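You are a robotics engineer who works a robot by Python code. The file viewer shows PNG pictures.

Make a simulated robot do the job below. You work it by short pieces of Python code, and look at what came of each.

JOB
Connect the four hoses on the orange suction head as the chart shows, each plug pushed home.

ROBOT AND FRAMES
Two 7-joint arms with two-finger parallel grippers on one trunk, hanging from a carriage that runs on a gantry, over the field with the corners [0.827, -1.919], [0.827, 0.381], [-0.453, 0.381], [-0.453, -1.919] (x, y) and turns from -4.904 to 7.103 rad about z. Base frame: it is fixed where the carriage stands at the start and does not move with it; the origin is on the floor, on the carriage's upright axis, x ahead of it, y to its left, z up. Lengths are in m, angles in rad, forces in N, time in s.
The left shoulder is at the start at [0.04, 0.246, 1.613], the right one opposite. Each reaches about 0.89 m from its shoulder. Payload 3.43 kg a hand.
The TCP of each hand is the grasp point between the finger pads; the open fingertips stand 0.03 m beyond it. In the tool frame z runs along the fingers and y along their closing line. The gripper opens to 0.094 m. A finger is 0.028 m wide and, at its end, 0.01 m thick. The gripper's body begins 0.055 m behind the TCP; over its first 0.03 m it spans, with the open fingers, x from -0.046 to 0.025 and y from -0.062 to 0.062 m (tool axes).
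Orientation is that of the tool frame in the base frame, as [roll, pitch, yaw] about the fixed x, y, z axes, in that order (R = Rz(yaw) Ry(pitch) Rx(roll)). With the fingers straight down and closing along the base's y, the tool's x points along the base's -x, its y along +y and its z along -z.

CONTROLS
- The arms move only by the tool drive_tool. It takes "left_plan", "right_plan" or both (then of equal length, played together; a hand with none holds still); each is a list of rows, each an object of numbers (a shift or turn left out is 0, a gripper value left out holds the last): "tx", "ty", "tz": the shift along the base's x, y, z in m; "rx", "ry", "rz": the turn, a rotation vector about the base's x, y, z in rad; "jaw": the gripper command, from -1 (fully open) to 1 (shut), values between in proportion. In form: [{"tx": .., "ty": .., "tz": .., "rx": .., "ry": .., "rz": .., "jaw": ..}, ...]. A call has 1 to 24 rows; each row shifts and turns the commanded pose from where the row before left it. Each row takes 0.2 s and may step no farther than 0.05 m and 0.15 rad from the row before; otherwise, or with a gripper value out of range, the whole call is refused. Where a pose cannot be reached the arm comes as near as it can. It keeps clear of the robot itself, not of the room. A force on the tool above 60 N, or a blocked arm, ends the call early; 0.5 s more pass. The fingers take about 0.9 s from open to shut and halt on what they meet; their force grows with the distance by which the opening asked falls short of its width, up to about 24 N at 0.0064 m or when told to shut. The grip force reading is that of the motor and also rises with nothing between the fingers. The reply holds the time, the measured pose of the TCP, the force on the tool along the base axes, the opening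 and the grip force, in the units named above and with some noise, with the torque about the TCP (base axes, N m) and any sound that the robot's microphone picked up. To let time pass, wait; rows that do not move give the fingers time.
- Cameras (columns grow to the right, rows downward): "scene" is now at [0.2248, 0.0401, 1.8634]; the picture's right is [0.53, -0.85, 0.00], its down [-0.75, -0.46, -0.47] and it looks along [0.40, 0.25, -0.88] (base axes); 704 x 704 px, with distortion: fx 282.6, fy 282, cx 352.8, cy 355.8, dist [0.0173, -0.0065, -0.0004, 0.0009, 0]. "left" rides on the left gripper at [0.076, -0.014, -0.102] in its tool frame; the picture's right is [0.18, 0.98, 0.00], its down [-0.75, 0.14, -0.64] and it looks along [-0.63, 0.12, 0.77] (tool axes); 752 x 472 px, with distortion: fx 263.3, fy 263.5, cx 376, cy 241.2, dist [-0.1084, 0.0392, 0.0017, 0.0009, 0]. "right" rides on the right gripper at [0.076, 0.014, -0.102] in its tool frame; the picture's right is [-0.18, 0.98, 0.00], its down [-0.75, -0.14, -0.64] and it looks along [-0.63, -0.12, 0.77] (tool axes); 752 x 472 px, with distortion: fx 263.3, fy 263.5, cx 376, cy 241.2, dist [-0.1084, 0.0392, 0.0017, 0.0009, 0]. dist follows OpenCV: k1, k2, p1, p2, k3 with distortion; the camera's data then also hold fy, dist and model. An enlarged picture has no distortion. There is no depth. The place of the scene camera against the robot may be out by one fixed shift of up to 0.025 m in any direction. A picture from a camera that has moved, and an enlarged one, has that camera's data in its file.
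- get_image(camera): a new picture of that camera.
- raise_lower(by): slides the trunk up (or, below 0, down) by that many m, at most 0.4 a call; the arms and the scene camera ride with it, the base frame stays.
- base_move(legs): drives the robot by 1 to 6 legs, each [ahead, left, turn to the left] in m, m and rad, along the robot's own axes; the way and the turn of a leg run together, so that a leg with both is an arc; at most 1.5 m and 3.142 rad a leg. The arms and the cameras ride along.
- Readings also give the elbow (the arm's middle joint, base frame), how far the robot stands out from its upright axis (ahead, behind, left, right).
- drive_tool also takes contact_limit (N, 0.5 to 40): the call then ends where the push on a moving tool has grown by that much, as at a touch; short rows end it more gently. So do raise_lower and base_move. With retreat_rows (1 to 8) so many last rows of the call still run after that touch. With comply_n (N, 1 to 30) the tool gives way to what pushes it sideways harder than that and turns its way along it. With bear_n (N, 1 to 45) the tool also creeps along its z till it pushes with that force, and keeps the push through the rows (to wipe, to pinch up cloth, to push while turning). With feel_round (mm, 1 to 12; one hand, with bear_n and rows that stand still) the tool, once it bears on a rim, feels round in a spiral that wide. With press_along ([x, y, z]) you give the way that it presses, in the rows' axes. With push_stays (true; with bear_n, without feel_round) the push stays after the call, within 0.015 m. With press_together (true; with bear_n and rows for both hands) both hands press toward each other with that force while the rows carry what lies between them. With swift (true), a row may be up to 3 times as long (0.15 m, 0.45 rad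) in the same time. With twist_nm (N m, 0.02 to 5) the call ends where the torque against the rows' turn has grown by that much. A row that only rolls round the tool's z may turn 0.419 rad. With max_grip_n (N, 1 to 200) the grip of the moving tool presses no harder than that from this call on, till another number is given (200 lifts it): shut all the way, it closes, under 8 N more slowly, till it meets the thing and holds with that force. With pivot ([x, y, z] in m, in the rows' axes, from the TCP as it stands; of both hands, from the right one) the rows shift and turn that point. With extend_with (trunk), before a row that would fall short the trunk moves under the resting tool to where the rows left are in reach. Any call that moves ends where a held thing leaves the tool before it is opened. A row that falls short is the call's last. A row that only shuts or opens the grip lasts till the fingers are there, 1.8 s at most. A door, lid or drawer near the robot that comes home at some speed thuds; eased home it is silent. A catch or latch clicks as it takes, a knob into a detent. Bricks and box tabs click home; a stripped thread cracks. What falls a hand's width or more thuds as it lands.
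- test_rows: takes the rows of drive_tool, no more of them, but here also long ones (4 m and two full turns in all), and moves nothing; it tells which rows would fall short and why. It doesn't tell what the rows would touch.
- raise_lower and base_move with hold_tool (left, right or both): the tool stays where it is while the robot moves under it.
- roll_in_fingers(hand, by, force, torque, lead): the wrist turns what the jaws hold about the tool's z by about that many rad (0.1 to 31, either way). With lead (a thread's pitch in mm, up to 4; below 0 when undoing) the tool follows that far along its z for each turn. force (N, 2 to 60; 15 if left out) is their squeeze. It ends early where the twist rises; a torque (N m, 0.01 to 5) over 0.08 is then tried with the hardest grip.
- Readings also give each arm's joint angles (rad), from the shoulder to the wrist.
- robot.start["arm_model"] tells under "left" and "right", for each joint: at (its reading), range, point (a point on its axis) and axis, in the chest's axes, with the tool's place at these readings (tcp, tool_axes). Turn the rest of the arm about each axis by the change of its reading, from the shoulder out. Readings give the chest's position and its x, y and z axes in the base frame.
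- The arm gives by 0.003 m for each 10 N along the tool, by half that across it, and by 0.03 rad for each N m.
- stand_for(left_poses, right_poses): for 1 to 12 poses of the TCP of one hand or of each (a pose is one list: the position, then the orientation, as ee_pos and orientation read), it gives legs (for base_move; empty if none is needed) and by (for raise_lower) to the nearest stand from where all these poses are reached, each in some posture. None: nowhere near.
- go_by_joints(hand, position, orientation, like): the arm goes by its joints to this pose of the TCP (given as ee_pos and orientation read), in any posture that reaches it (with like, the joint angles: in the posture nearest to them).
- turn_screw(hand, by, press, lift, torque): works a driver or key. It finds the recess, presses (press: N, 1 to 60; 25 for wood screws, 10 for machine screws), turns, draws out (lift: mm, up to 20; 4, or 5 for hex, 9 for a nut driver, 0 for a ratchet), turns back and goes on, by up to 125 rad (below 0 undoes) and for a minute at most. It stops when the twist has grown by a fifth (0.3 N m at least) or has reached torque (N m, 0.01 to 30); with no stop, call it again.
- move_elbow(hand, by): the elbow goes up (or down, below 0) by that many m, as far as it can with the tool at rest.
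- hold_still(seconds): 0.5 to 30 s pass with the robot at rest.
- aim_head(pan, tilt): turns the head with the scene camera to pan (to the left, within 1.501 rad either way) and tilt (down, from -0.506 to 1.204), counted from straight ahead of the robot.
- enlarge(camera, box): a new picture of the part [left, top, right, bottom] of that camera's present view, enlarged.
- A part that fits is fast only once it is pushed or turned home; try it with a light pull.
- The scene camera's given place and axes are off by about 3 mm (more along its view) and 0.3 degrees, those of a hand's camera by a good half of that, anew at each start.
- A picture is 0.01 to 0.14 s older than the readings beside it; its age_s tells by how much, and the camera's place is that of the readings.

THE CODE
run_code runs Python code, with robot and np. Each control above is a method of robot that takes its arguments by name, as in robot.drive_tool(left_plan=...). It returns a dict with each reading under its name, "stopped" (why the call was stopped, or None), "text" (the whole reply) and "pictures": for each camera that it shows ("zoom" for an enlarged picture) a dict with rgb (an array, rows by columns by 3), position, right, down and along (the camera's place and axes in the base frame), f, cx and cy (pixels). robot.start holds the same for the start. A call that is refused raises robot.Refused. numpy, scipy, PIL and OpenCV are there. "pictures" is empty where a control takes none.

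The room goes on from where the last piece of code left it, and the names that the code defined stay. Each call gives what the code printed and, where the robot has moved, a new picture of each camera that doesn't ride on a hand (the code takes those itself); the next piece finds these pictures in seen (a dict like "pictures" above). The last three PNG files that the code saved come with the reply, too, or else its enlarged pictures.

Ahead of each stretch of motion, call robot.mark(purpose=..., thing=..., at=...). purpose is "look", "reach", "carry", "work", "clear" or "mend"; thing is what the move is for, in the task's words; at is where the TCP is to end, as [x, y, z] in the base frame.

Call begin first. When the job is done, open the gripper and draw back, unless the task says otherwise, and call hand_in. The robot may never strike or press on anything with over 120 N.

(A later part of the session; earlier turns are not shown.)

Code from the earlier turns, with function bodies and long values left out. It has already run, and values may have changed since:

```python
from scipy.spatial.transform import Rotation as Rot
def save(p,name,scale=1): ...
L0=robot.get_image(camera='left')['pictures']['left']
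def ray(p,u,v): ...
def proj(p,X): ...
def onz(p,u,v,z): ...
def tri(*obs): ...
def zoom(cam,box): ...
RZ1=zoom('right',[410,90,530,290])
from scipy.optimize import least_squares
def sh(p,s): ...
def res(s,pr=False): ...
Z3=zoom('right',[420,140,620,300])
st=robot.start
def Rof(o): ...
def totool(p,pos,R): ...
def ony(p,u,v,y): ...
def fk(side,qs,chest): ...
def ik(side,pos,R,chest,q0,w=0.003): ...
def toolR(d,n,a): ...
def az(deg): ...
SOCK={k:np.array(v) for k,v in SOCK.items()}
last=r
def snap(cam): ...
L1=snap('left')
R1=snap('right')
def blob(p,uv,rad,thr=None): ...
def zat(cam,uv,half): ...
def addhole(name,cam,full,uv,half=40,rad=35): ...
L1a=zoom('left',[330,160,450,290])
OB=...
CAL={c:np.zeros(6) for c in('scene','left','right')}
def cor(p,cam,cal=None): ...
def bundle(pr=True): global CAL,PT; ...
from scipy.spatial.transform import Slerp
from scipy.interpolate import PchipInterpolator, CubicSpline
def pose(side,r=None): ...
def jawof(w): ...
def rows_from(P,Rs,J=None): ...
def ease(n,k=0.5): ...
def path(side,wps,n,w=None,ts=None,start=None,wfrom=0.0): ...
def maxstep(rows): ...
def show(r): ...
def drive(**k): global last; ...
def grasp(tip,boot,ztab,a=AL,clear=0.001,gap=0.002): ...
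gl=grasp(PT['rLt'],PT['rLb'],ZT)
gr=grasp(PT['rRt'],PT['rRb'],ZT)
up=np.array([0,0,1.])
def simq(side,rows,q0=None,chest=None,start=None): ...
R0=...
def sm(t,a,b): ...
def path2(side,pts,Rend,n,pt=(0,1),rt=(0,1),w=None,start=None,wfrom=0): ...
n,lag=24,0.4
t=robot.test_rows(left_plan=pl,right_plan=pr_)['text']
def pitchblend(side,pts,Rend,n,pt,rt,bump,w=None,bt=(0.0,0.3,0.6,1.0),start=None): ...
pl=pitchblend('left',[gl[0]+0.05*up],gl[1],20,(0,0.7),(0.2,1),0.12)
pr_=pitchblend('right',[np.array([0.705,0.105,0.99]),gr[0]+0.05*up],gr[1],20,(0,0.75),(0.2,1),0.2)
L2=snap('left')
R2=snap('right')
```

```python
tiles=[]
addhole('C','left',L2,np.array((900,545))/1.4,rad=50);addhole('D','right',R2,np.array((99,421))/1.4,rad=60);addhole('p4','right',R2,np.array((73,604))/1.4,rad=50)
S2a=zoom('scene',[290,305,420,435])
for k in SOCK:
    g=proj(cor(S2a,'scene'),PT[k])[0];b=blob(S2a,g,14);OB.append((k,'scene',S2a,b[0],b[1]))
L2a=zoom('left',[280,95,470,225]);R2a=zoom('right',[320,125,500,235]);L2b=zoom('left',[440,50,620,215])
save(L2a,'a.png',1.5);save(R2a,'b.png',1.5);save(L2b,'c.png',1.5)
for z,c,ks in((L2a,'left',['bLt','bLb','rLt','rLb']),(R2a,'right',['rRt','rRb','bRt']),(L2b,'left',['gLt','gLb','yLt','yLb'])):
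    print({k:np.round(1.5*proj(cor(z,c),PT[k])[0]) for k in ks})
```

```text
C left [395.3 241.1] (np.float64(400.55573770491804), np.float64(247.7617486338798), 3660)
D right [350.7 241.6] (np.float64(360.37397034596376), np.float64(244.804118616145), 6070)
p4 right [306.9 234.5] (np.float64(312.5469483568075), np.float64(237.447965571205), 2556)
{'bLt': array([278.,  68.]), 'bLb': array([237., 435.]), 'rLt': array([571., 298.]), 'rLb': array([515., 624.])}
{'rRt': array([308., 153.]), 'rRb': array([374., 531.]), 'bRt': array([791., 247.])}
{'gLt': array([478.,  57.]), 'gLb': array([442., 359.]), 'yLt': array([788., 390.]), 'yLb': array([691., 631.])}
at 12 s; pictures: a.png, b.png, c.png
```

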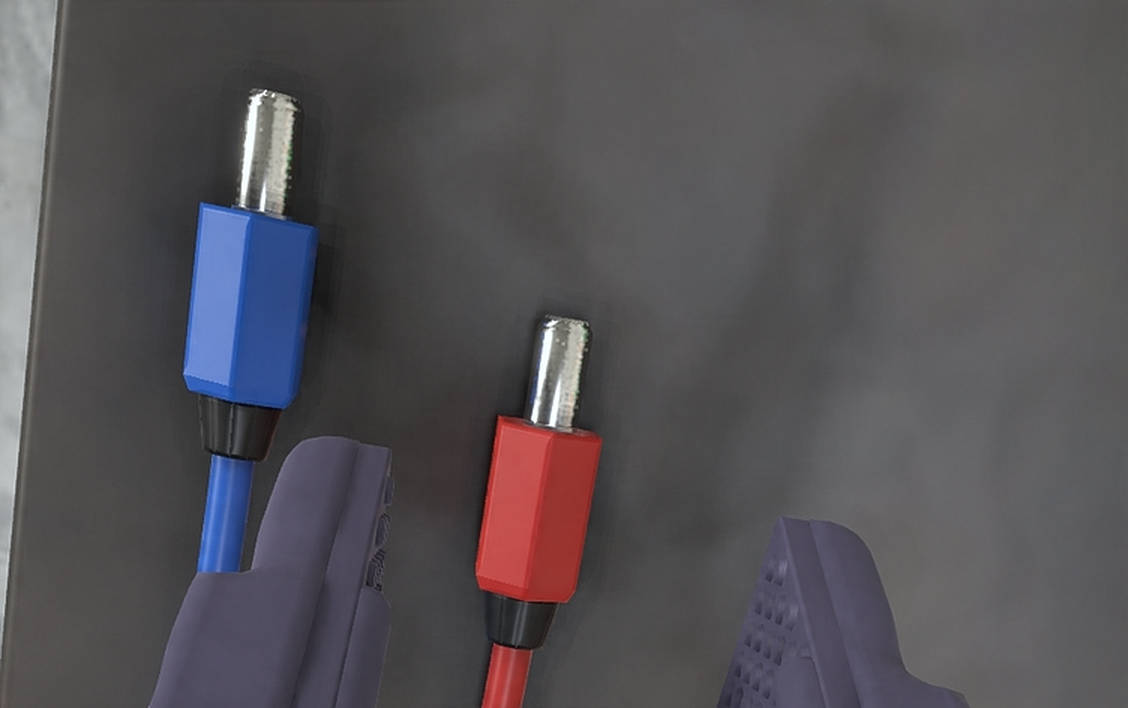

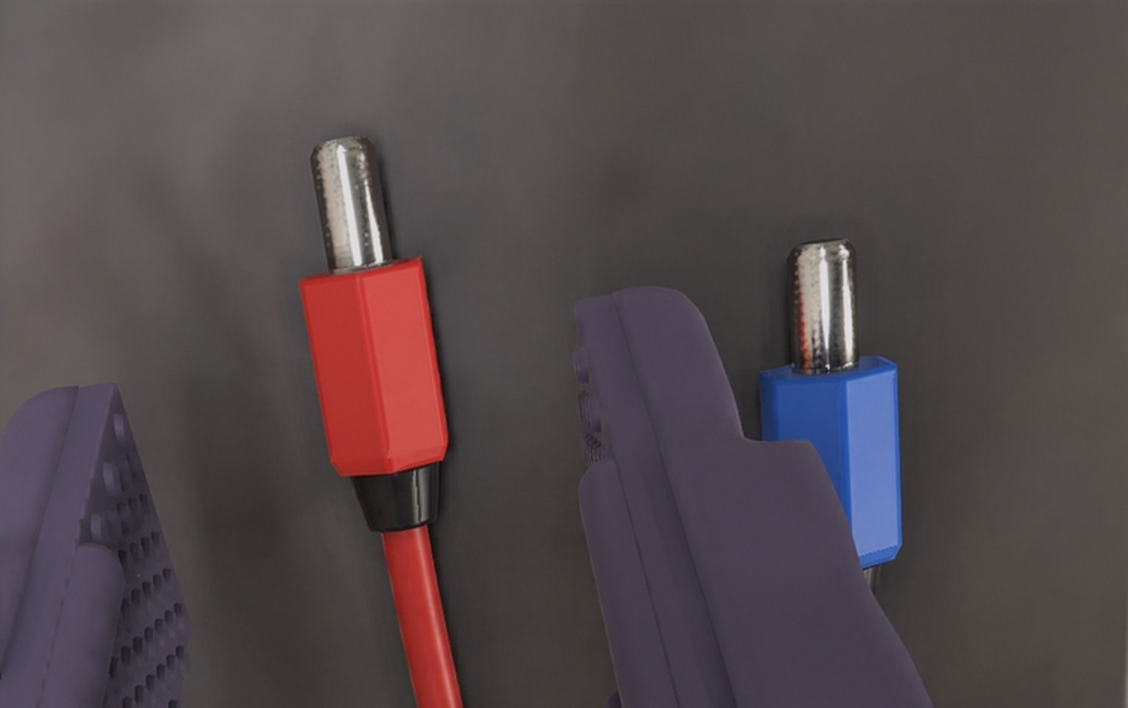

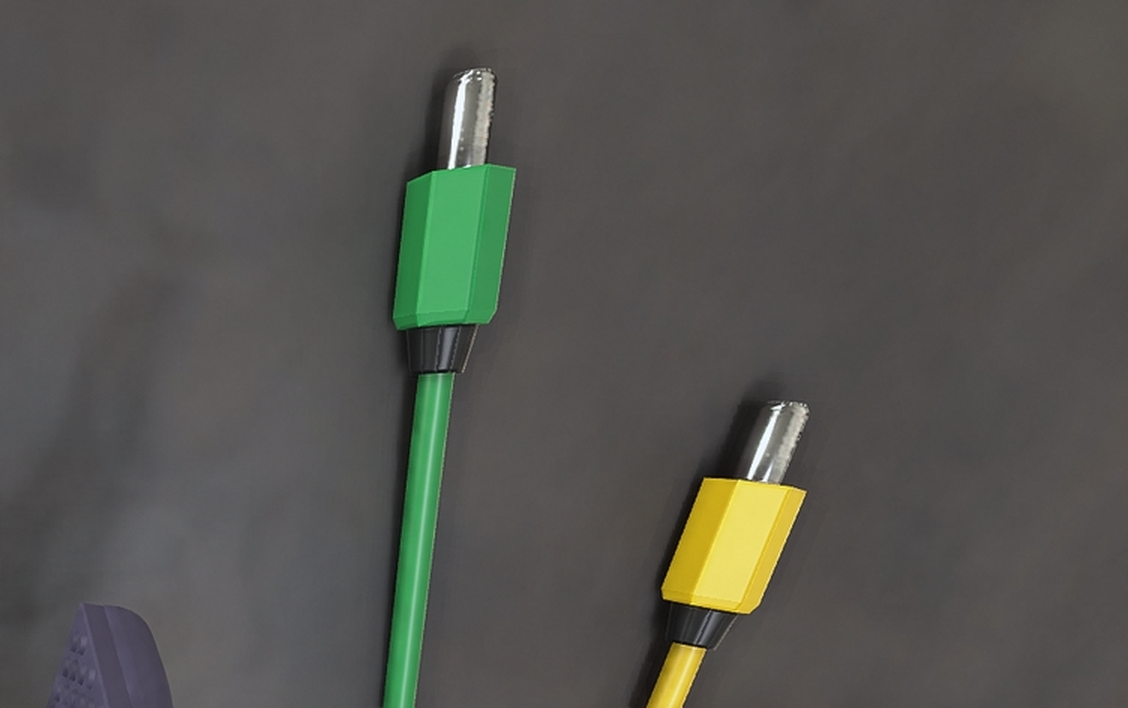

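```python
for n,c,z,u,v in [('bLt','left',L2a,275,92),('bLb','left',L2a,232,455),('rLt','left',L2a,567,320),('rLb','left',L2a,513,643),('rRt','right',R2a,339,141),('rRb','right',R2a,404,524),('bRt','right',R2a,821,243),
  ('gLt','left',L2b,475,69),('gLb','left',L2b,436,372),('yLt','left',L2b,786,403),('yLb','left',L2b,689,643)]:
    OB.append((n,c,z,u/1.5-0.17,v/1.5-0.17))
bundle()
for c,p in(('left',L2),('right',R2)):
    print(totool(p,*pose(c))['position'],totool(cor(p,c),*pose(c))['position'])
```

```text
res rLt scene [1.5 0.1]
  res rLb scene [ 0.5 -0.8]
  res rRt scene [-0.3  0.9]
  res gLt scene [-0.1 -0.9]
  res rLt left [ 1.4 -0.6]
  res rLb left [ 1.6 -0.1]
  res bLb left [ 1.5 -0.1]
{'scene': array([-0.0008,  0.    ,  0.001 ,  0.0015, -0.001 ,  0.0028]), 'left': array([-0.001 , -0.0017, -0.0021,  0.0011,  0.0007,  0.0009]), 'right': array([-0.0015,  0.0004, -0.0018, -0.0043, -0.0006,  0.0015]), 'S': array([-0.0022, -0.006 , -0.0161])}
A [0.9094 0.37   0.9667]
B [0.9088 0.0507 0.9666]
C [0.7795 0.3703 0.9667]
D [0.7788 0.0511 0.9665]
bLb [0.558  0.4355 0.862 ]
bLt [0.5569 0.4829 0.8619]
bRb [0.5657 0.0612 0.8621]
bRt [0.5671 0.0143 0.8619]
gLb [0.6913 0.4983 0.8619]
gLt [0.6791 0.5439 0.862 ]
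p1 [0.8442 0.2779 0.9666]
p2 [0.8441 0.2329 0.9666]
p3 [0.844  0.1882 0.9666]
p4 [0.8438 0.1433 0.9666]
rLb [0.6025 0.4168 0.8618]
rLt [0.6005 0.4637 0.862 ]
rRb [0.62   0.0429 0.8621]
rRt [ 0.6226 -0.0034  0.8619]
yLb [0.7639 0.4622 0.862 ]
yLt [0.7607 0.5087 0.862 ]
[ 0.0751 -0.0142 -0.1058] [ 0.0776 -0.0157 -0.1063]
[ 0.0767  0.0181 -0.1032] [ 0.0778  0.0167 -0.1048]
at 12 s; pictures: none, as the robot has not moved
```

```python
for i in range(5):
    r=robot.get_image(camera='left');p=r['pictures']['left'];print(p['position'],p['along'],[k for k in r if k not in('pictures',)])
print(r['text'])
for i in range(3):
    r=robot.hold_still(seconds=0.5);print(r['left_ee_pos'],r['left_orientation'],r['right_ee_pos'],r['right_orientation'],r['chest position'],r['robot x, y, heading'])
    for s in('left','right'): print('   fk',fk(s,r[s+'_joint angles'],np.array(r['chest position']))[0], snap(s)['position'])
last=r
```

```text
[0.5888 0.4627 1.0615] [ 0.136  -0.3256 -0.9356] ['stopped', 'text', 'taken']
[0.5888 0.4627 1.0615] [ 0.136  -0.3256 -0.9356] ['stopped', 'text', 'taken']
[0.5888 0.4627 1.0615] [ 0.136  -0.3256 -0.9356] ['stopped', 'text', 'taken']
[0.5888 0.4627 1.0615] [ 0.136  -0.3256 -0.9356] ['stopped', 'text', 'taken']
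[0.5888 0.4627 1.0615] [ 0.136  -0.3256 -0.9356] ['stopped', 'text', 'taken']
taken
[0.6046, 0.4288, 0.9362] [3.14, -0.349, 1.62] [0.6235, 0.0368, 0.9372] [-3.141, -0.352, -1.517] [0.27, 0.2113, 1.4626] [0.2694, 0.2128, -0.0]
   fk [0.604  0.4286 0.9357] [0.5886 0.4626 1.0613]
   fk [0.623  0.0376 0.937 ] [ 0.6072 -0.0006  1.0605]
[0.6047, 0.4289, 0.9363] [3.14, -0.349, 1.62] [0.6234, 0.0368, 0.9372] [-3.141, -0.352, -1.517] [0.27, 0.2113, 1.4626] [0.2694, 0.2128, -0.0]
   fk [0.604  0.4286 0.9357] [0.5886 0.4626 1.0613]
   fk [0.623  0.0376 0.937 ] [ 0.6071 -0.0007  1.0604]
[0.6047, 0.4289, 0.9363] [3.14, -0.349, 1.62] [0.6234, 0.0367, 0.9372] [-3.141, -0.352, -1.517] [0.27, 0.2113, 1.4626] [0.2694, 0.2128, -0.0]
   fk [0.604  0.4286 0.9357] [0.5886 0.4626 1.0614]
   fk [0.623  0.0376 0.937 ] [ 0.6071 -0.0007  1.0604]
at 13 s; pictures: scene
```

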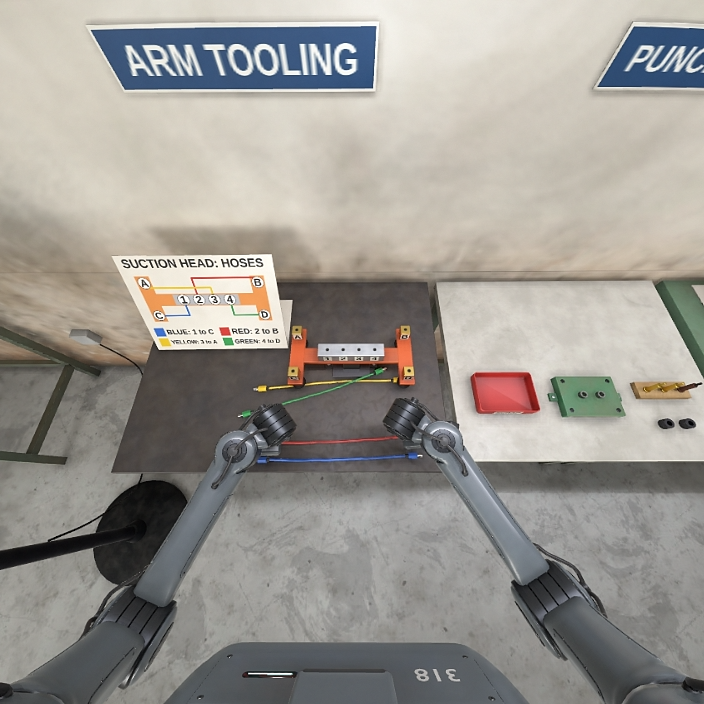

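```python
RD=[(L0,'left',st['left_ee_pos'],st['left_orientation']),(R0,'right',st['right_ee_pos'],st['right_orientation']),
(L1,'left',[0.499,0.4357,1.0362],[-3.14,0.001,3.14]),(R1,'right',[0.7697,0.1365,1.0652],[3.142,0.001,3.139]),
(L2,'left',[0.6048,0.429,0.9364],[3.14,-0.349,1.619]),(R2,'right',[0.6235,0.0369,0.9373],[-3.141,-0.352,-1.515])]
print(type(L0['rgb']), R0['rgb'].shape)
MNT={}
for p,s,pos,o in RD:
    q=totool(p,np.array(pos),Rof(o));nom=np.array([0.076,-0.014 if s=='left' else 0.014,-0.102])
    print(s,q['position'],'base diff',Rof(o)@(q['position']-nom),q['right'],q['along'])
    MNT.setdefault(s,[]).append(np.stack([q['right'],q['down'],q['along']],1))
MNT={s:Rot.from_matrix(v).mean().as_matrix() for s,v in MNT.items()}
NOM=dict(left=np.array([0.076,-0.014,-0.102]),right=np.array([0.076,0.014,-0.102]))
OBsave=list(OB);CALsave=dict(CAL)
def alt(p,c):
    if c=='scene': return p
    for f,s,pos,o in RD:
        if s==c and np.linalg.norm(f['position']-p['position'])<0.001:
            q=dict(p);q['position']=np.array(pos)+Rof(o)@NOM[s];q['right'],q['down'],q['along']=(Rof(o)@MNT[s]).T;return q
    raise Exception('x')
OB=[(n,c,alt(p,c),u,v) for n,c,p,u,v in OBsave]
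bundle()
PTalt=PT;CALalt=CAL
OB=OBsave;CAL=CALsave;bundle(False)
```

```text
Traceback (most recent call last):
  File "code22", line 5, in <module>
    print(type(L0['rgb']), R0['rgb'].shape)
                           ~~^^^^^^^
IndexError: only integers, slices (`:`), ellipsis (`...`), numpy.newaxis (`None`) and integer or boolean arrays are valid indices
at 13 s; pictures: none, as the robot has not moved
```

```python
RD[1]=(RZ1,)+RD[1][1:]
MNT={}
for p,s,pos,o in RD:
    q=totool(p,np.array(pos),Rof(o));nom=np.array([0.076,-0.014 if s=='left' else 0.014,-0.102])
    print(s,q['position'],'base diff',Rof(o)@(q['position']-nom),q['right'],q['along'])
    MNT.setdefault(s,[]).append(np.stack([q['right'],q['down'],q['along']],1))
MNT={s:Rot.from_matrix(v).mean().as_matrix() for s,v in MNT.items()}
NOM=dict(left=np.array([0.076,-0.014,-0.102]),right=np.array([0.076,0.014,-0.102]))
OBsave=list(OB);CALsave=dict(CAL)
def alt(p,c):
    if c=='scene': return p
    for f,s,pos,o in RD:
        if s==c and np.linalg.norm(f['position']-p['position'])<0.001:
            q=dict(p);q['position']=np.array(pos)+Rof(o)@NOM[s];q['right'],q['down'],q['along']=(Rof(o)@MNT[s]).T;return q
    raise Exception('x')
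OB=[(n,c,alt(p,c),u,v) for n,c,p,u,v in OBsave]
bundle()
PTalt=PT;CALalt=CAL
OB=OBsave;CAL=CALsave;bundle(False)
```

```text
left [ 0.0765 -0.0138 -0.1044] base diff [-0.0005  0.0002  0.0024] [ 0.1852  0.9827 -0.0004] [-0.6301  0.119   0.7673]
right [ 0.0783  0.0144 -0.1013] base diff [-0.0023  0.0004 -0.0007] [-0.1834  0.983  -0.0005] [-0.6293 -0.1171  0.7682]
left [ 0.0771 -0.0133 -0.1041] base diff [-0.0011  0.0007  0.0021] [ 0.1845  0.9828 -0.0013] [-0.629   0.1192  0.7681]
right [ 0.0789  0.0135 -0.1027] base diff [-0.0029 -0.0005  0.0007] [-0.184   0.983  -0.0004] [-0.6298 -0.1176  0.7678]
left [ 0.0751 -0.0142 -0.1058] base diff [-0.0001 -0.0021  0.0033] [ 0.1841  0.9829 -0.0008] [-0.6317  0.1189  0.7659]
right [ 0.0767  0.0181 -0.1032] base diff [-0.0041 -0.0005  0.0014] [-0.1854  0.9827  0.0007] [-0.6303 -0.1194  0.7671]
  res rLt scene [1.1 0. ]
  res rLb scene [ 0.2 -0.9]
  res gLt scene [-0.3 -1.2]
{'scene': array([-0.0015,  0.0006, -0.0001,  0.0014, -0.0019,  0.0023]), 'left': array([ 0.0009, -0.0008, -0.0021,  0.0021,  0.0028,  0.0018]), 'right': array([-0.001 ,  0.0001, -0.0011, -0.0021, -0.0006, -0.0004]), 'S': array([ 0.0009, -0.0062, -0.0165])}
A [0.9129 0.3719 0.9639]
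B [0.9126 0.0513 0.9639]
C [0.7824 0.3722 0.9638]
D [0.7822 0.0516 0.9639]
bLb [0.5603 0.4378 0.8588]
bLt [0.5592 0.4853 0.8586]
bRb [0.5683 0.0616 0.8589]
bRt [0.5699 0.0144 0.8586]
gLb [0.6941 0.5007 0.8588]
gLt [0.6819 0.5465 0.859 ]
p1 [0.8475 0.2795 0.9639]
p2 [0.8475 0.2342 0.9639]
p3 [0.8475 0.1894 0.9639]
p4 [0.8473 0.1442 0.9638]
rLb [0.605  0.419  0.8586]
rLt [0.6029 0.4661 0.8589]
rRb [0.6231 0.0431 0.8588]
rRt [ 0.6259 -0.0034  0.8587]
yLb [0.767  0.4646 0.8587]
yLt [0.7638 0.5113 0.8588]
at 13 s; pictures: none, as the robot has not moved
```

```python
def camray(p,u,v):
    d=np.array([(u-p['cx'])/p['f'],(v-p['cy'])/p['f'],1]);return d/np.linalg.norm(d)
FO=dict(left=[(L2a,389/1.5,447/1.5,0.014,-0.0397/2),(L2a,781/1.5,518/1.5,0.014,0.0397/2),(L1a,637,135,0.014,0.047),(L1a,574,267,-0.014,0.047)],
        right=[(R2a,576/1.5,302/1.5,0.014,0.0398/2),(R2a,116/1.5,384/1.5,0.014,-0.0398/2),(Z3,202,78,0.014,0.047),(Z3,198,203,-0.014,0.047)])
for s in FO:
    M=MNT[s]@Rot.from_rotvec(CALalt[s][3:]).as_matrix()
    def f(x):
        out=[]
        for p,u,v,xx,yy in FO[s]:
            X=np.array([np.sign(xx)*x[4],yy+np.sign(yy)*x[3],0.03]);out+=list(np.cross(M@camray(p,u,v),X-x[:3]))
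        return np.array(out)
    r=least_squares(f,np.r_[NOM[s],0,0.014]);print(s,r.x,np.abs(r.fun).max(),'alt-cal pos',NOM[s]+MNT[s]@CALalt[s][:3])
```

```text
left [ 0.0787 -0.0147 -0.1006  0.0012  0.0137] 0.0002725477739430812 alt-cal pos [ 0.0781 -0.0134 -0.1031]
right [ 0.0774  0.0124 -0.102   0.0011  0.0142] 0.00010509466638319864 alt-cal pos [ 0.0768  0.0132 -0.1029]
at 13 s; pictures: none, as the robot has not moved
```

```python
CP=dict(left=np.array([0.0785,-0.0145,-0.1012]),right=np.array([0.0773,0.0125,-0.1022]))
CM={s:MNT[s]@Rot.from_rotvec(CALalt[s][3:]).as_matrix() for s in CP}
def hc(p,side,r=None):
    pos,R=pose(side,r);q=dict(p);q['position']=pos+R@CP[side];q['right'],q['down'],q['along']=(R@CM[side]).T;return q
def px(u,v,s=1.5): return (u+0.5)/s-0.5,(v+0.5)/s-0.5
ZP=0.859
tl,bl=[onz(hc(L2a,'left'),*px(*uv),ZP) for uv in((567,320),(513,643))]
tr,br=[onz(hc(R2a,'right'),*px(*uv),ZP) for uv in((339,141),(404,524))]
print(tl,bl,np.linalg.norm(tl-bl),tr,br,np.linalg.norm(tr-br))
gl=grasp(tl,bl,0.851);gr=grasp(tr,br,0.851);print(gl[0],gr[0],Rot.from_matrix(gl[1]).as_euler('xyz'),Rot.from_matrix(gr[1]).as_euler('xyz'))
robot.mark(purpose='reach',thing='red hose plugs',at=list(gl[0]))
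drive(left_plan=path2('left',[gl[0]+0.008*up],gl[1],5),right_plan=path2('right',[gr[0]+0.008*up],gr[1],5))
L3=zoom('left',[280,95,470,265]);R3=zoom('right',[290,95,480,265]);save(L3,'a.png',1.5);save(R3,'b.png',1.5)
```

```text
[0.6017 0.4669 0.859 ] [0.6039 0.4204 0.859 ] 0.046537301313419155 [ 0.6266 -0.0046  0.859 ] [0.6239 0.042  0.859 ] 0.0466965426878162
[0.6035 0.4277 0.885 ] [0.6243 0.0346 0.885 ] [ 3.1416 -0.3491  1.6167] [ 3.1416 -0.3491 -1.5128]
t 14.7 stopped None
left [0.6037 0.4267 0.893 ] [ 3.142 -0.35   1.614] F [0.3, -0.4, -0.4] T [0.0, -0.01, 0.0] w 0.0397 0.1
right [0.6225 0.034  0.893 ] [-3.141 -0.345 -1.509] F [0.4, -0.2, -0.8] T [-0.03, 0.02, 0.0] w 0.0398 0.0
  > left joints allow a turn about the tool's z of: [3.142, -4.887]
  > right joints allow a turn about the tool's z of: [4.887, -3.142]
  > stops so far: 1
at 15 s; pictures: scene, a.png, b.png
```

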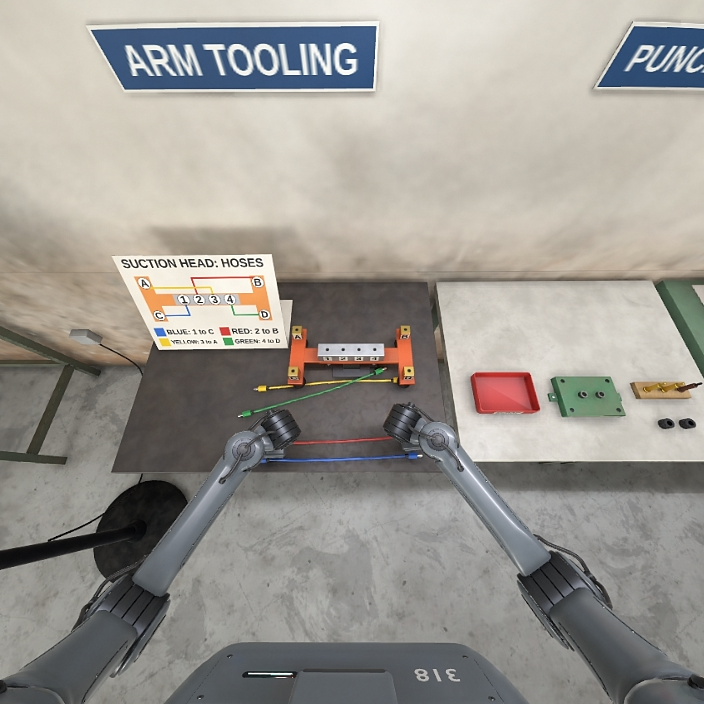

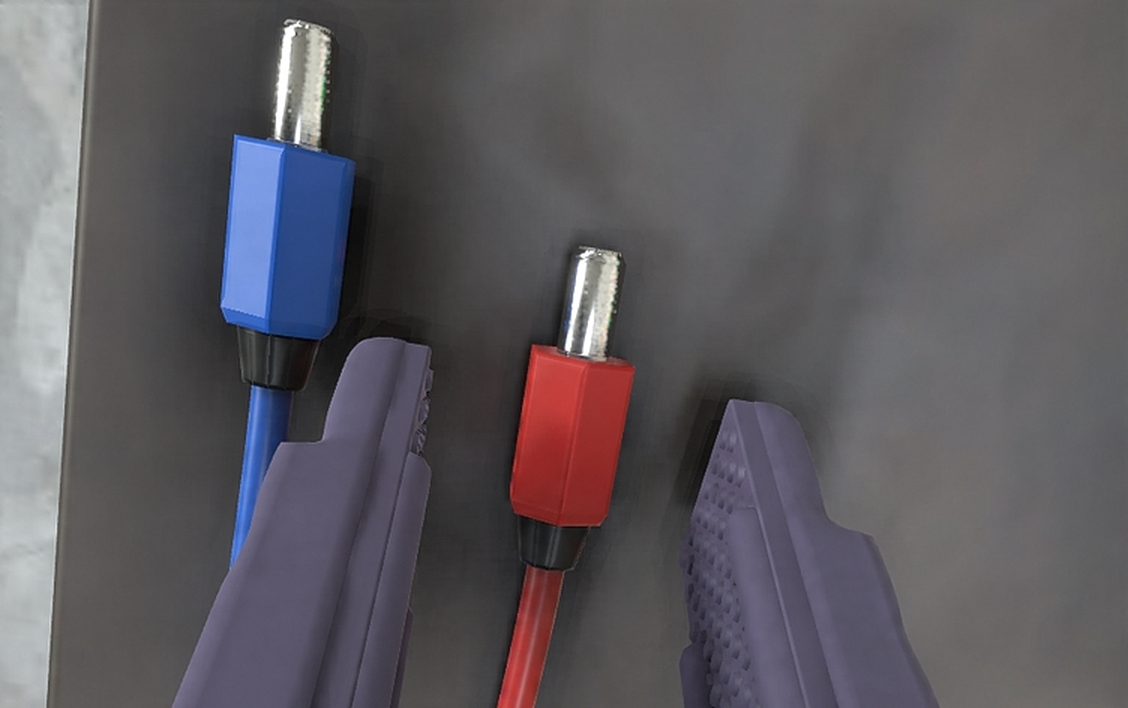

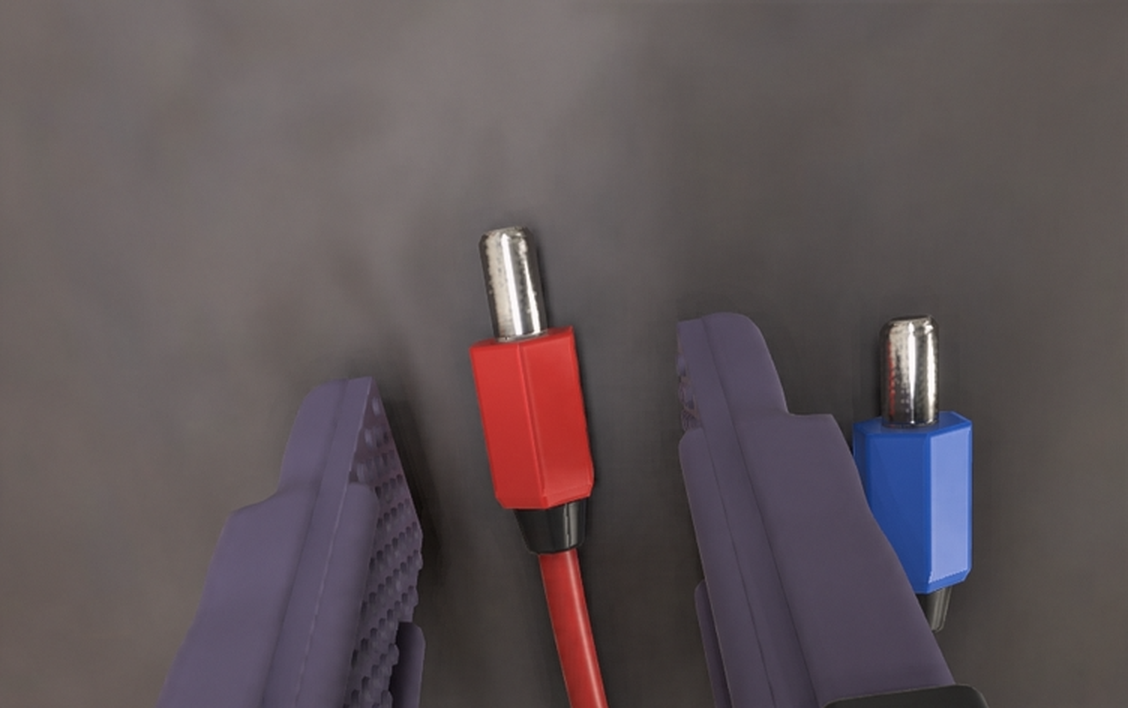

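```python
for z in(0.856,0.859,0.862):
    tl,bl=[onz(hc(L3,'left'),*px(*uv),z) for uv in((599,251),(544,566))]
    tr,br=[onz(hc(R3,'right'),*px(*uv),z) for uv in((503,231),(557,547))]
    print(z,tl,bl,np.linalg.norm(tl-bl),tr,br,np.linalg.norm(tr-br))
tl,bl=[onz(hc(L3,'left'),*px(*uv),ZP) for uv in((599,251),(544,566))]
tr,br=[onz(hc(R3,'right'),*px(*uv),ZP) for uv in((503,231),(557,547))]
gl=grasp(tl,bl,0.851);gr=grasp(tr,br,0.851);print(gl[0],gr[0])
pl=path2('left',[gl[0]+0.003*up],gl[1],1)+[dict(tz=-0.002)]*4+[dict(tz=0.001)]
drive(left_plan=pl,contact_limit=4,retreat_rows=1)
pr_=path2('right',[gr[0]+0.003*up],gr[1],1)+[dict(tz=-0.002)]*4+[dict(tz=0.001)]
drive(right_plan=pr_,contact_limit=4,retreat_rows=1)
```

```text
0.856 [0.6028 0.4653 0.856 ] [0.6049 0.4173 0.856 ] 0.04804184873339766 [ 0.6259 -0.0048  0.856 ] [0.623 0.043 0.856] 0.04780825017570752
0.859 [0.6025 0.4653 0.859 ] [0.6046 0.4182 0.859 ] 0.04713532770066898 [ 0.6257 -0.0048  0.859 ] [0.6228 0.0421 0.859 ] 0.04690798292128958
0.862 [0.6023 0.4653 0.862 ] [0.6042 0.4191 0.862 ] 0.0462288066679403 [ 0.6254 -0.0048  0.862 ] [0.6226 0.0412 0.862 ] 0.04600771566687163
[0.6042 0.4259 0.885 ] [0.6233 0.0345 0.885 ]
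t 16.3 stopped stopped in row 6 (left hand): the force on the tool changed by as much as was asked; the commanded pose now lies on the row's line, as far along as the tool got
left [0.6043 0.424  0.8833] [ 3.142 -0.35   1.614] F [-0.4, 0.9, 0.7] T [-0.01, 0.0, 0.01] w 0.0401 0.2
right [0.6206 0.0349 0.8929] [-3.141 -0.346 -1.509] F [1.0, -0.5, 0.5] T [0.05, 0.01, 0.0] w 0.0398 0.0
  > left joints allow a turn about the tool's z of: [3.142, -4.887]
  > stops so far: 1
  > stopped in row 6 (left hand): the force on the tool changed by as much as was asked; the commanded pose now lies on the row's line, as far along as the tool got
t 18.1 stopped stopped in row 6 (right hand): the force on the tool changed by as much as was asked; the commanded pose now lies on the row's line, as far along as the tool got
left [0.6044 0.4242 0.8833] [ 3.142 -0.35   1.614] F [0.3, 0.4, -0.4] T [0.01, 0.02, 0.01] w 0.0399 0.0
right [0.6255 0.0334 0.8824] [-3.141 -0.345 -1.509] F [-0.2, -0.9, 0.5] T [-0.04, 0.0, 0.0] w 0.0402 0.0
  > right joints allow a turn about the tool's z of: [5.061, -3.142]
  > stops so far: 1
  > stopped in row 6 (right hand): the force on the tool changed by as much as was asked; the commanded pose now lies on the row's line, as far along as the tool got
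at 18 s; pictures: scene
```

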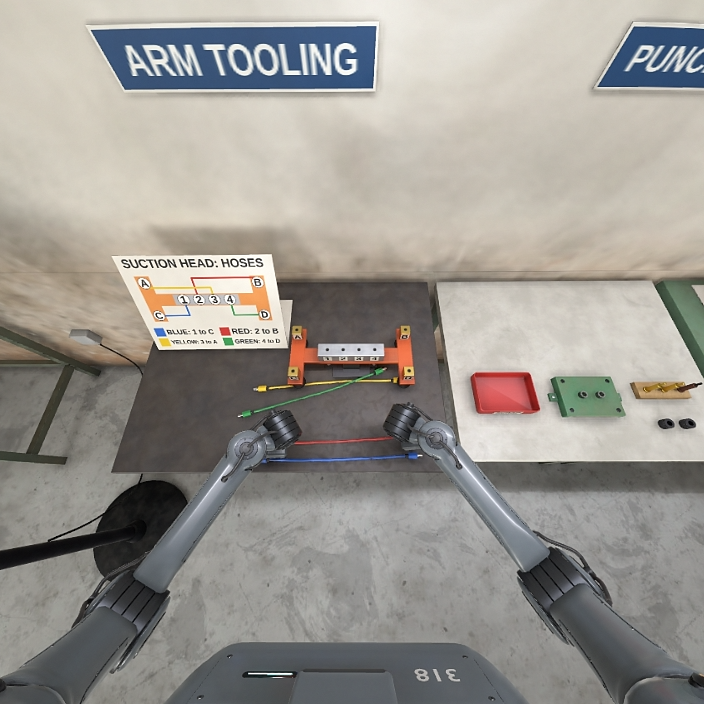

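```python
L4=zoom('left',[280,95,470,265]);R4=zoom('right',[290,95,480,265]);save(L4,'a.png',1.5);save(R4,'b.png',1.5)
def camtcp(p,s):
    M=np.stack([p['right'],p['down'],p['along']],1);U,_,Vt=np.linalg.svd(M);R=U@Vt@MNT[s].T
    return np.array(p['position'])-R@NOM[s],R
for s,ps in(('left',(L2a,L3,L4)),('right',(R2a,R3,R4))):
    for p in ps: print(s,camtcp(p,s)[0])
    print('fk',fk(s,last[s+'_joint angles'],np.array(last['chest position']))[0],'read',last[s+'_ee_pos'])
```

```text
left [0.6047 0.4266 0.9397]
left [0.6041 0.4266 0.8954]
left [0.6046 0.4257 0.885 ]
fk [0.6038 0.426  0.8824] read [0.6044, 0.4242, 0.8833]
right [0.6196 0.0365 0.9387]
right [0.6205 0.0342 0.8941]
right [0.6244 0.033  0.8846]
fk [0.6259 0.0348 0.8822] read [0.6255, 0.0334, 0.8824]
at 18 s; pictures: a.png, b.png
```

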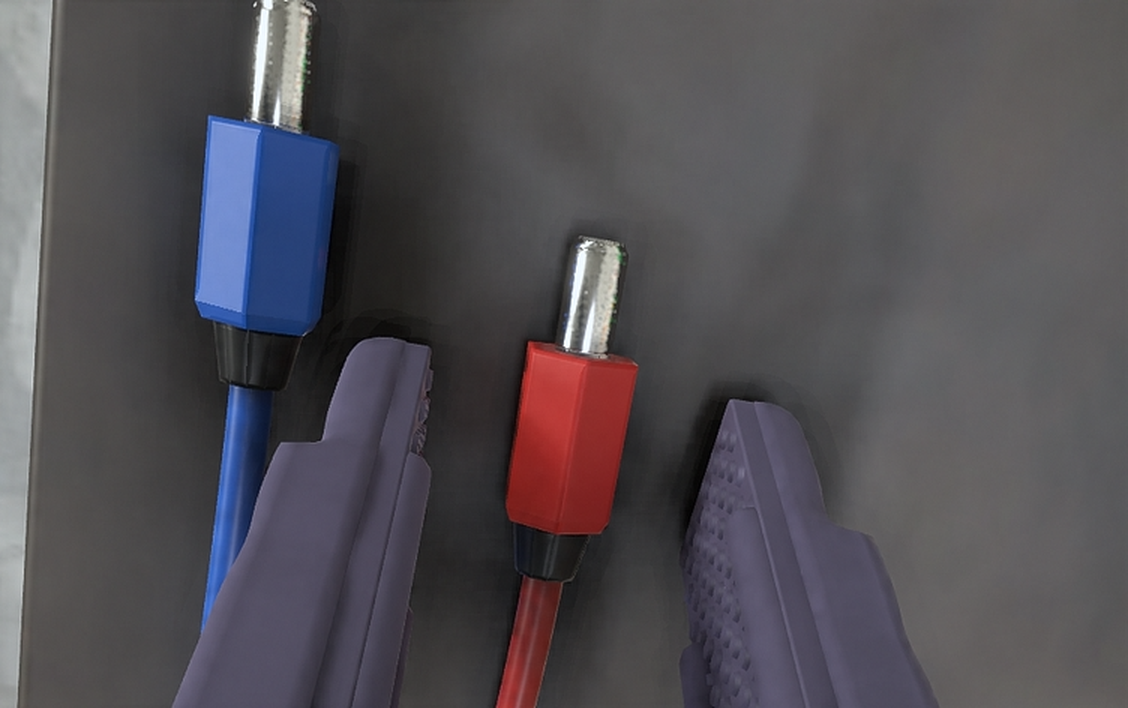

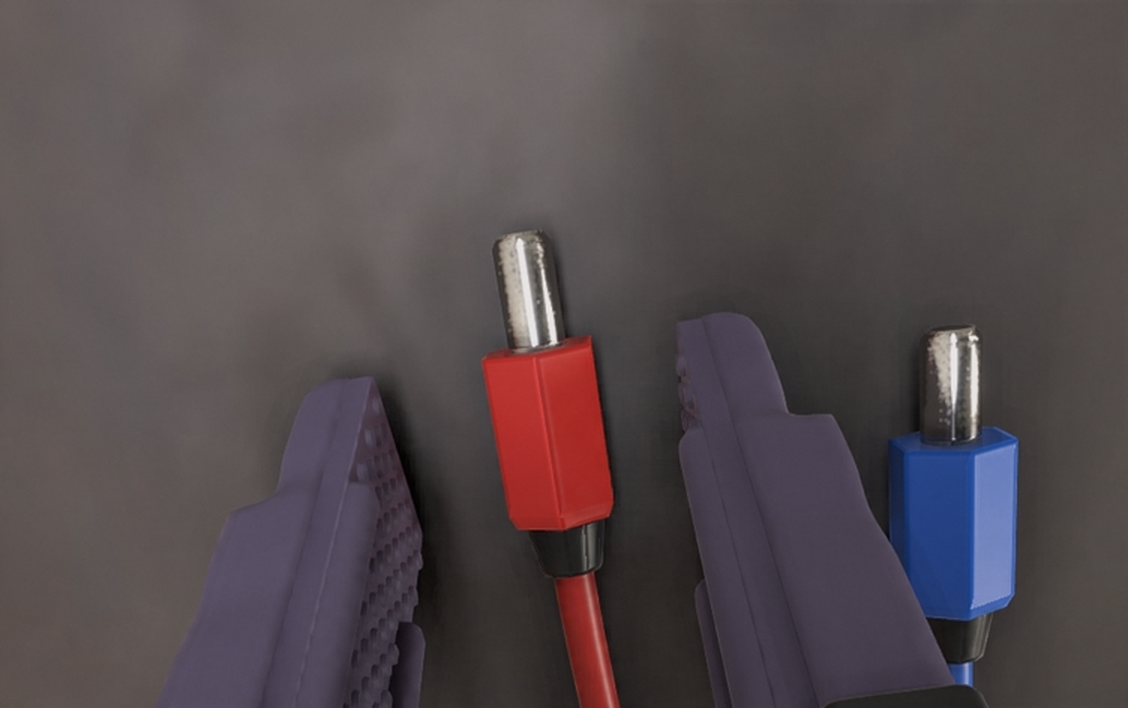

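```python
def tc(p,s):
    q=dict(p);q['position']=CP[s].copy();q['right'],q['down'],q['along']=CM[s].T;return q
def plug_in_tool(p,s,uvt,uvb,R,Ln=0.047,sc=1.5):
    q=tc(p,s);o,dt=ray(q,*px(*uvt,sc));_,db=ray(q,*px(*uvb,sc));n=R.T@up
    a=dt/(-dt@n);b=db/(-db@n);h=Ln/np.linalg.norm(a-b)
    return o+a*h,o+b*h
for s,ls in(('left',[(L2a,(567,320),(513,643)),(L3,(599,251),(544,566)),(L4,(602,241),(542,576))]),('right',[(R2a,(339,141),(404,524)),(R3,(503,231),(557,547)),(R4,(517,234),(574,572))])):
    for p,a_,b_ in ls:
        c,R=camtcp(p,s);t_,b2=plug_in_tool(p,s,a_,b_,R)
        print(s,'mid rel TCP (base axes)',R@(t_+b2)/2,'world by cam',c+R@(t_+b2)/2,'tool',t_,b2)
```

```text
left mid rel TCP (base axes) [-0.0017  0.0143 -0.0793] world by cam [0.603  0.441  0.8605] tool [ 0.0087 -0.0011  0.0874] [-0.0355 -0.0012  0.0714]
left mid rel TCP (base axes) [-0.0002  0.0151 -0.0335] world by cam [0.6039 0.4417 0.8619] tool [0.0248 0.0005 0.0447] [-0.0194  0.0005  0.0287]
left mid rel TCP (base axes) [-0.0011  0.0164 -0.0241] world by cam [0.6035 0.4422 0.8609] tool [ 0.0293 -0.0003  0.0363] [-0.0149 -0.0005  0.0202]
right mid rel TCP (base axes) [ 0.002  -0.0178 -0.0795] world by cam [0.6216 0.0187 0.8592] tool [ 0.0115 -0.001   0.0889] [-0.0326 -0.0008  0.0727]
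right mid rel TCP (base axes) [ 0.0018 -0.0153 -0.0343] world by cam [0.6223 0.0189 0.8598] tool [ 0.025  -0.0008  0.0454] [-0.0192 -0.0008  0.0295]
right mid rel TCP (base axes) [-0.0011 -0.0147 -0.0228] world by cam [0.6233 0.0182 0.8618] tool [0.0282 0.002  0.0343] [-0.016   0.002   0.0185]
at 18 s; pictures: none, as the robot has not moved
```

```python
CMD=dict(left=[np.array([0.6043,0.4252,0.8832]),gl[1].copy()],right=[np.array([0.6250,0.0337,0.8826]),gr[1].copy()])
def pose(side,r=None):
    if r is None: return CMD[side][0].copy(),CMD[side][1].copy()
    return np.array(r[side+'_ee_pos']),Rof(r[side+'_orientation'])
def drive(**k):
    global last
    last=robot.drive_tool(**k)
    for s in('left','right'):
        rows=k.get(s+'_plan')
        if not rows: continue
        p,R=CMD[s]
        for r in rows:
            p=p+[r.get(a,0) for a in('tx','ty','tz')];R=Rot.from_rotvec([r.get(a,0) for a in('rx','ry','rz')]).as_matrix()@R
        pm,Rm=pose(s,last)
        if last['stopped'] or k.get('bear_n') or np.linalg.norm(pm-p)>0.005:
            print(s,'cmd reset; planned',p);p,R=pm,Rm
        CMD[s]=[p,R]
    show(last)
    for s in('left','right'):
        pm,Rm=pose(s,last);print(s,'read-cmd',np.round((pm-CMD[s][0])*1000,1),np.round(Rot.from_matrix(Rm@CMD[s][1].T).as_rotvec(),3))
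    return last
robot.mark(purpose='reach',thing='red hose plugs',at=list(CMD['left'][0]))
drive(left_plan=[dict(jaw=jawof(0.028)),dict(jaw=1)],right_plan=[dict(tx=-0.002,ty=0.0012,jaw=jawof(0.028)),dict(jaw=1)])
L5=zoom('left',[280,95,470,265]);R5=zoom('right',[290,95,480,265]);save(L5,'a.png',1.5);save(R5,'b.png',1.5)
```

```text
t 18.9 stopped None
left [0.6042 0.4242 0.8833] [ 3.142 -0.35   1.614] F [0.1, -0.2, -0.6] T [-0.02, 0.03, 0.0] w 0.0159 23.9
right [0.6216 0.0349 0.8835] [-3.141 -0.345 -1.509] F [0.0, 0.3, 0.9] T [0.02, -0.03, -0.02] w 0.0159 23.9
  > left joints allow a turn about the tool's z of: [3.142, -4.887]
  > right joints allow a turn about the tool's z of: [4.887, -3.142]
  > stops so far: 1
left read-cmd [-0.1 -1.   0.1] [0.001 0.    0.   ]
right read-cmd [-1.4  0.   0.9] [ 0.004 -0.     0.002]
at 19 s; pictures: scene, a.png, b.png
```

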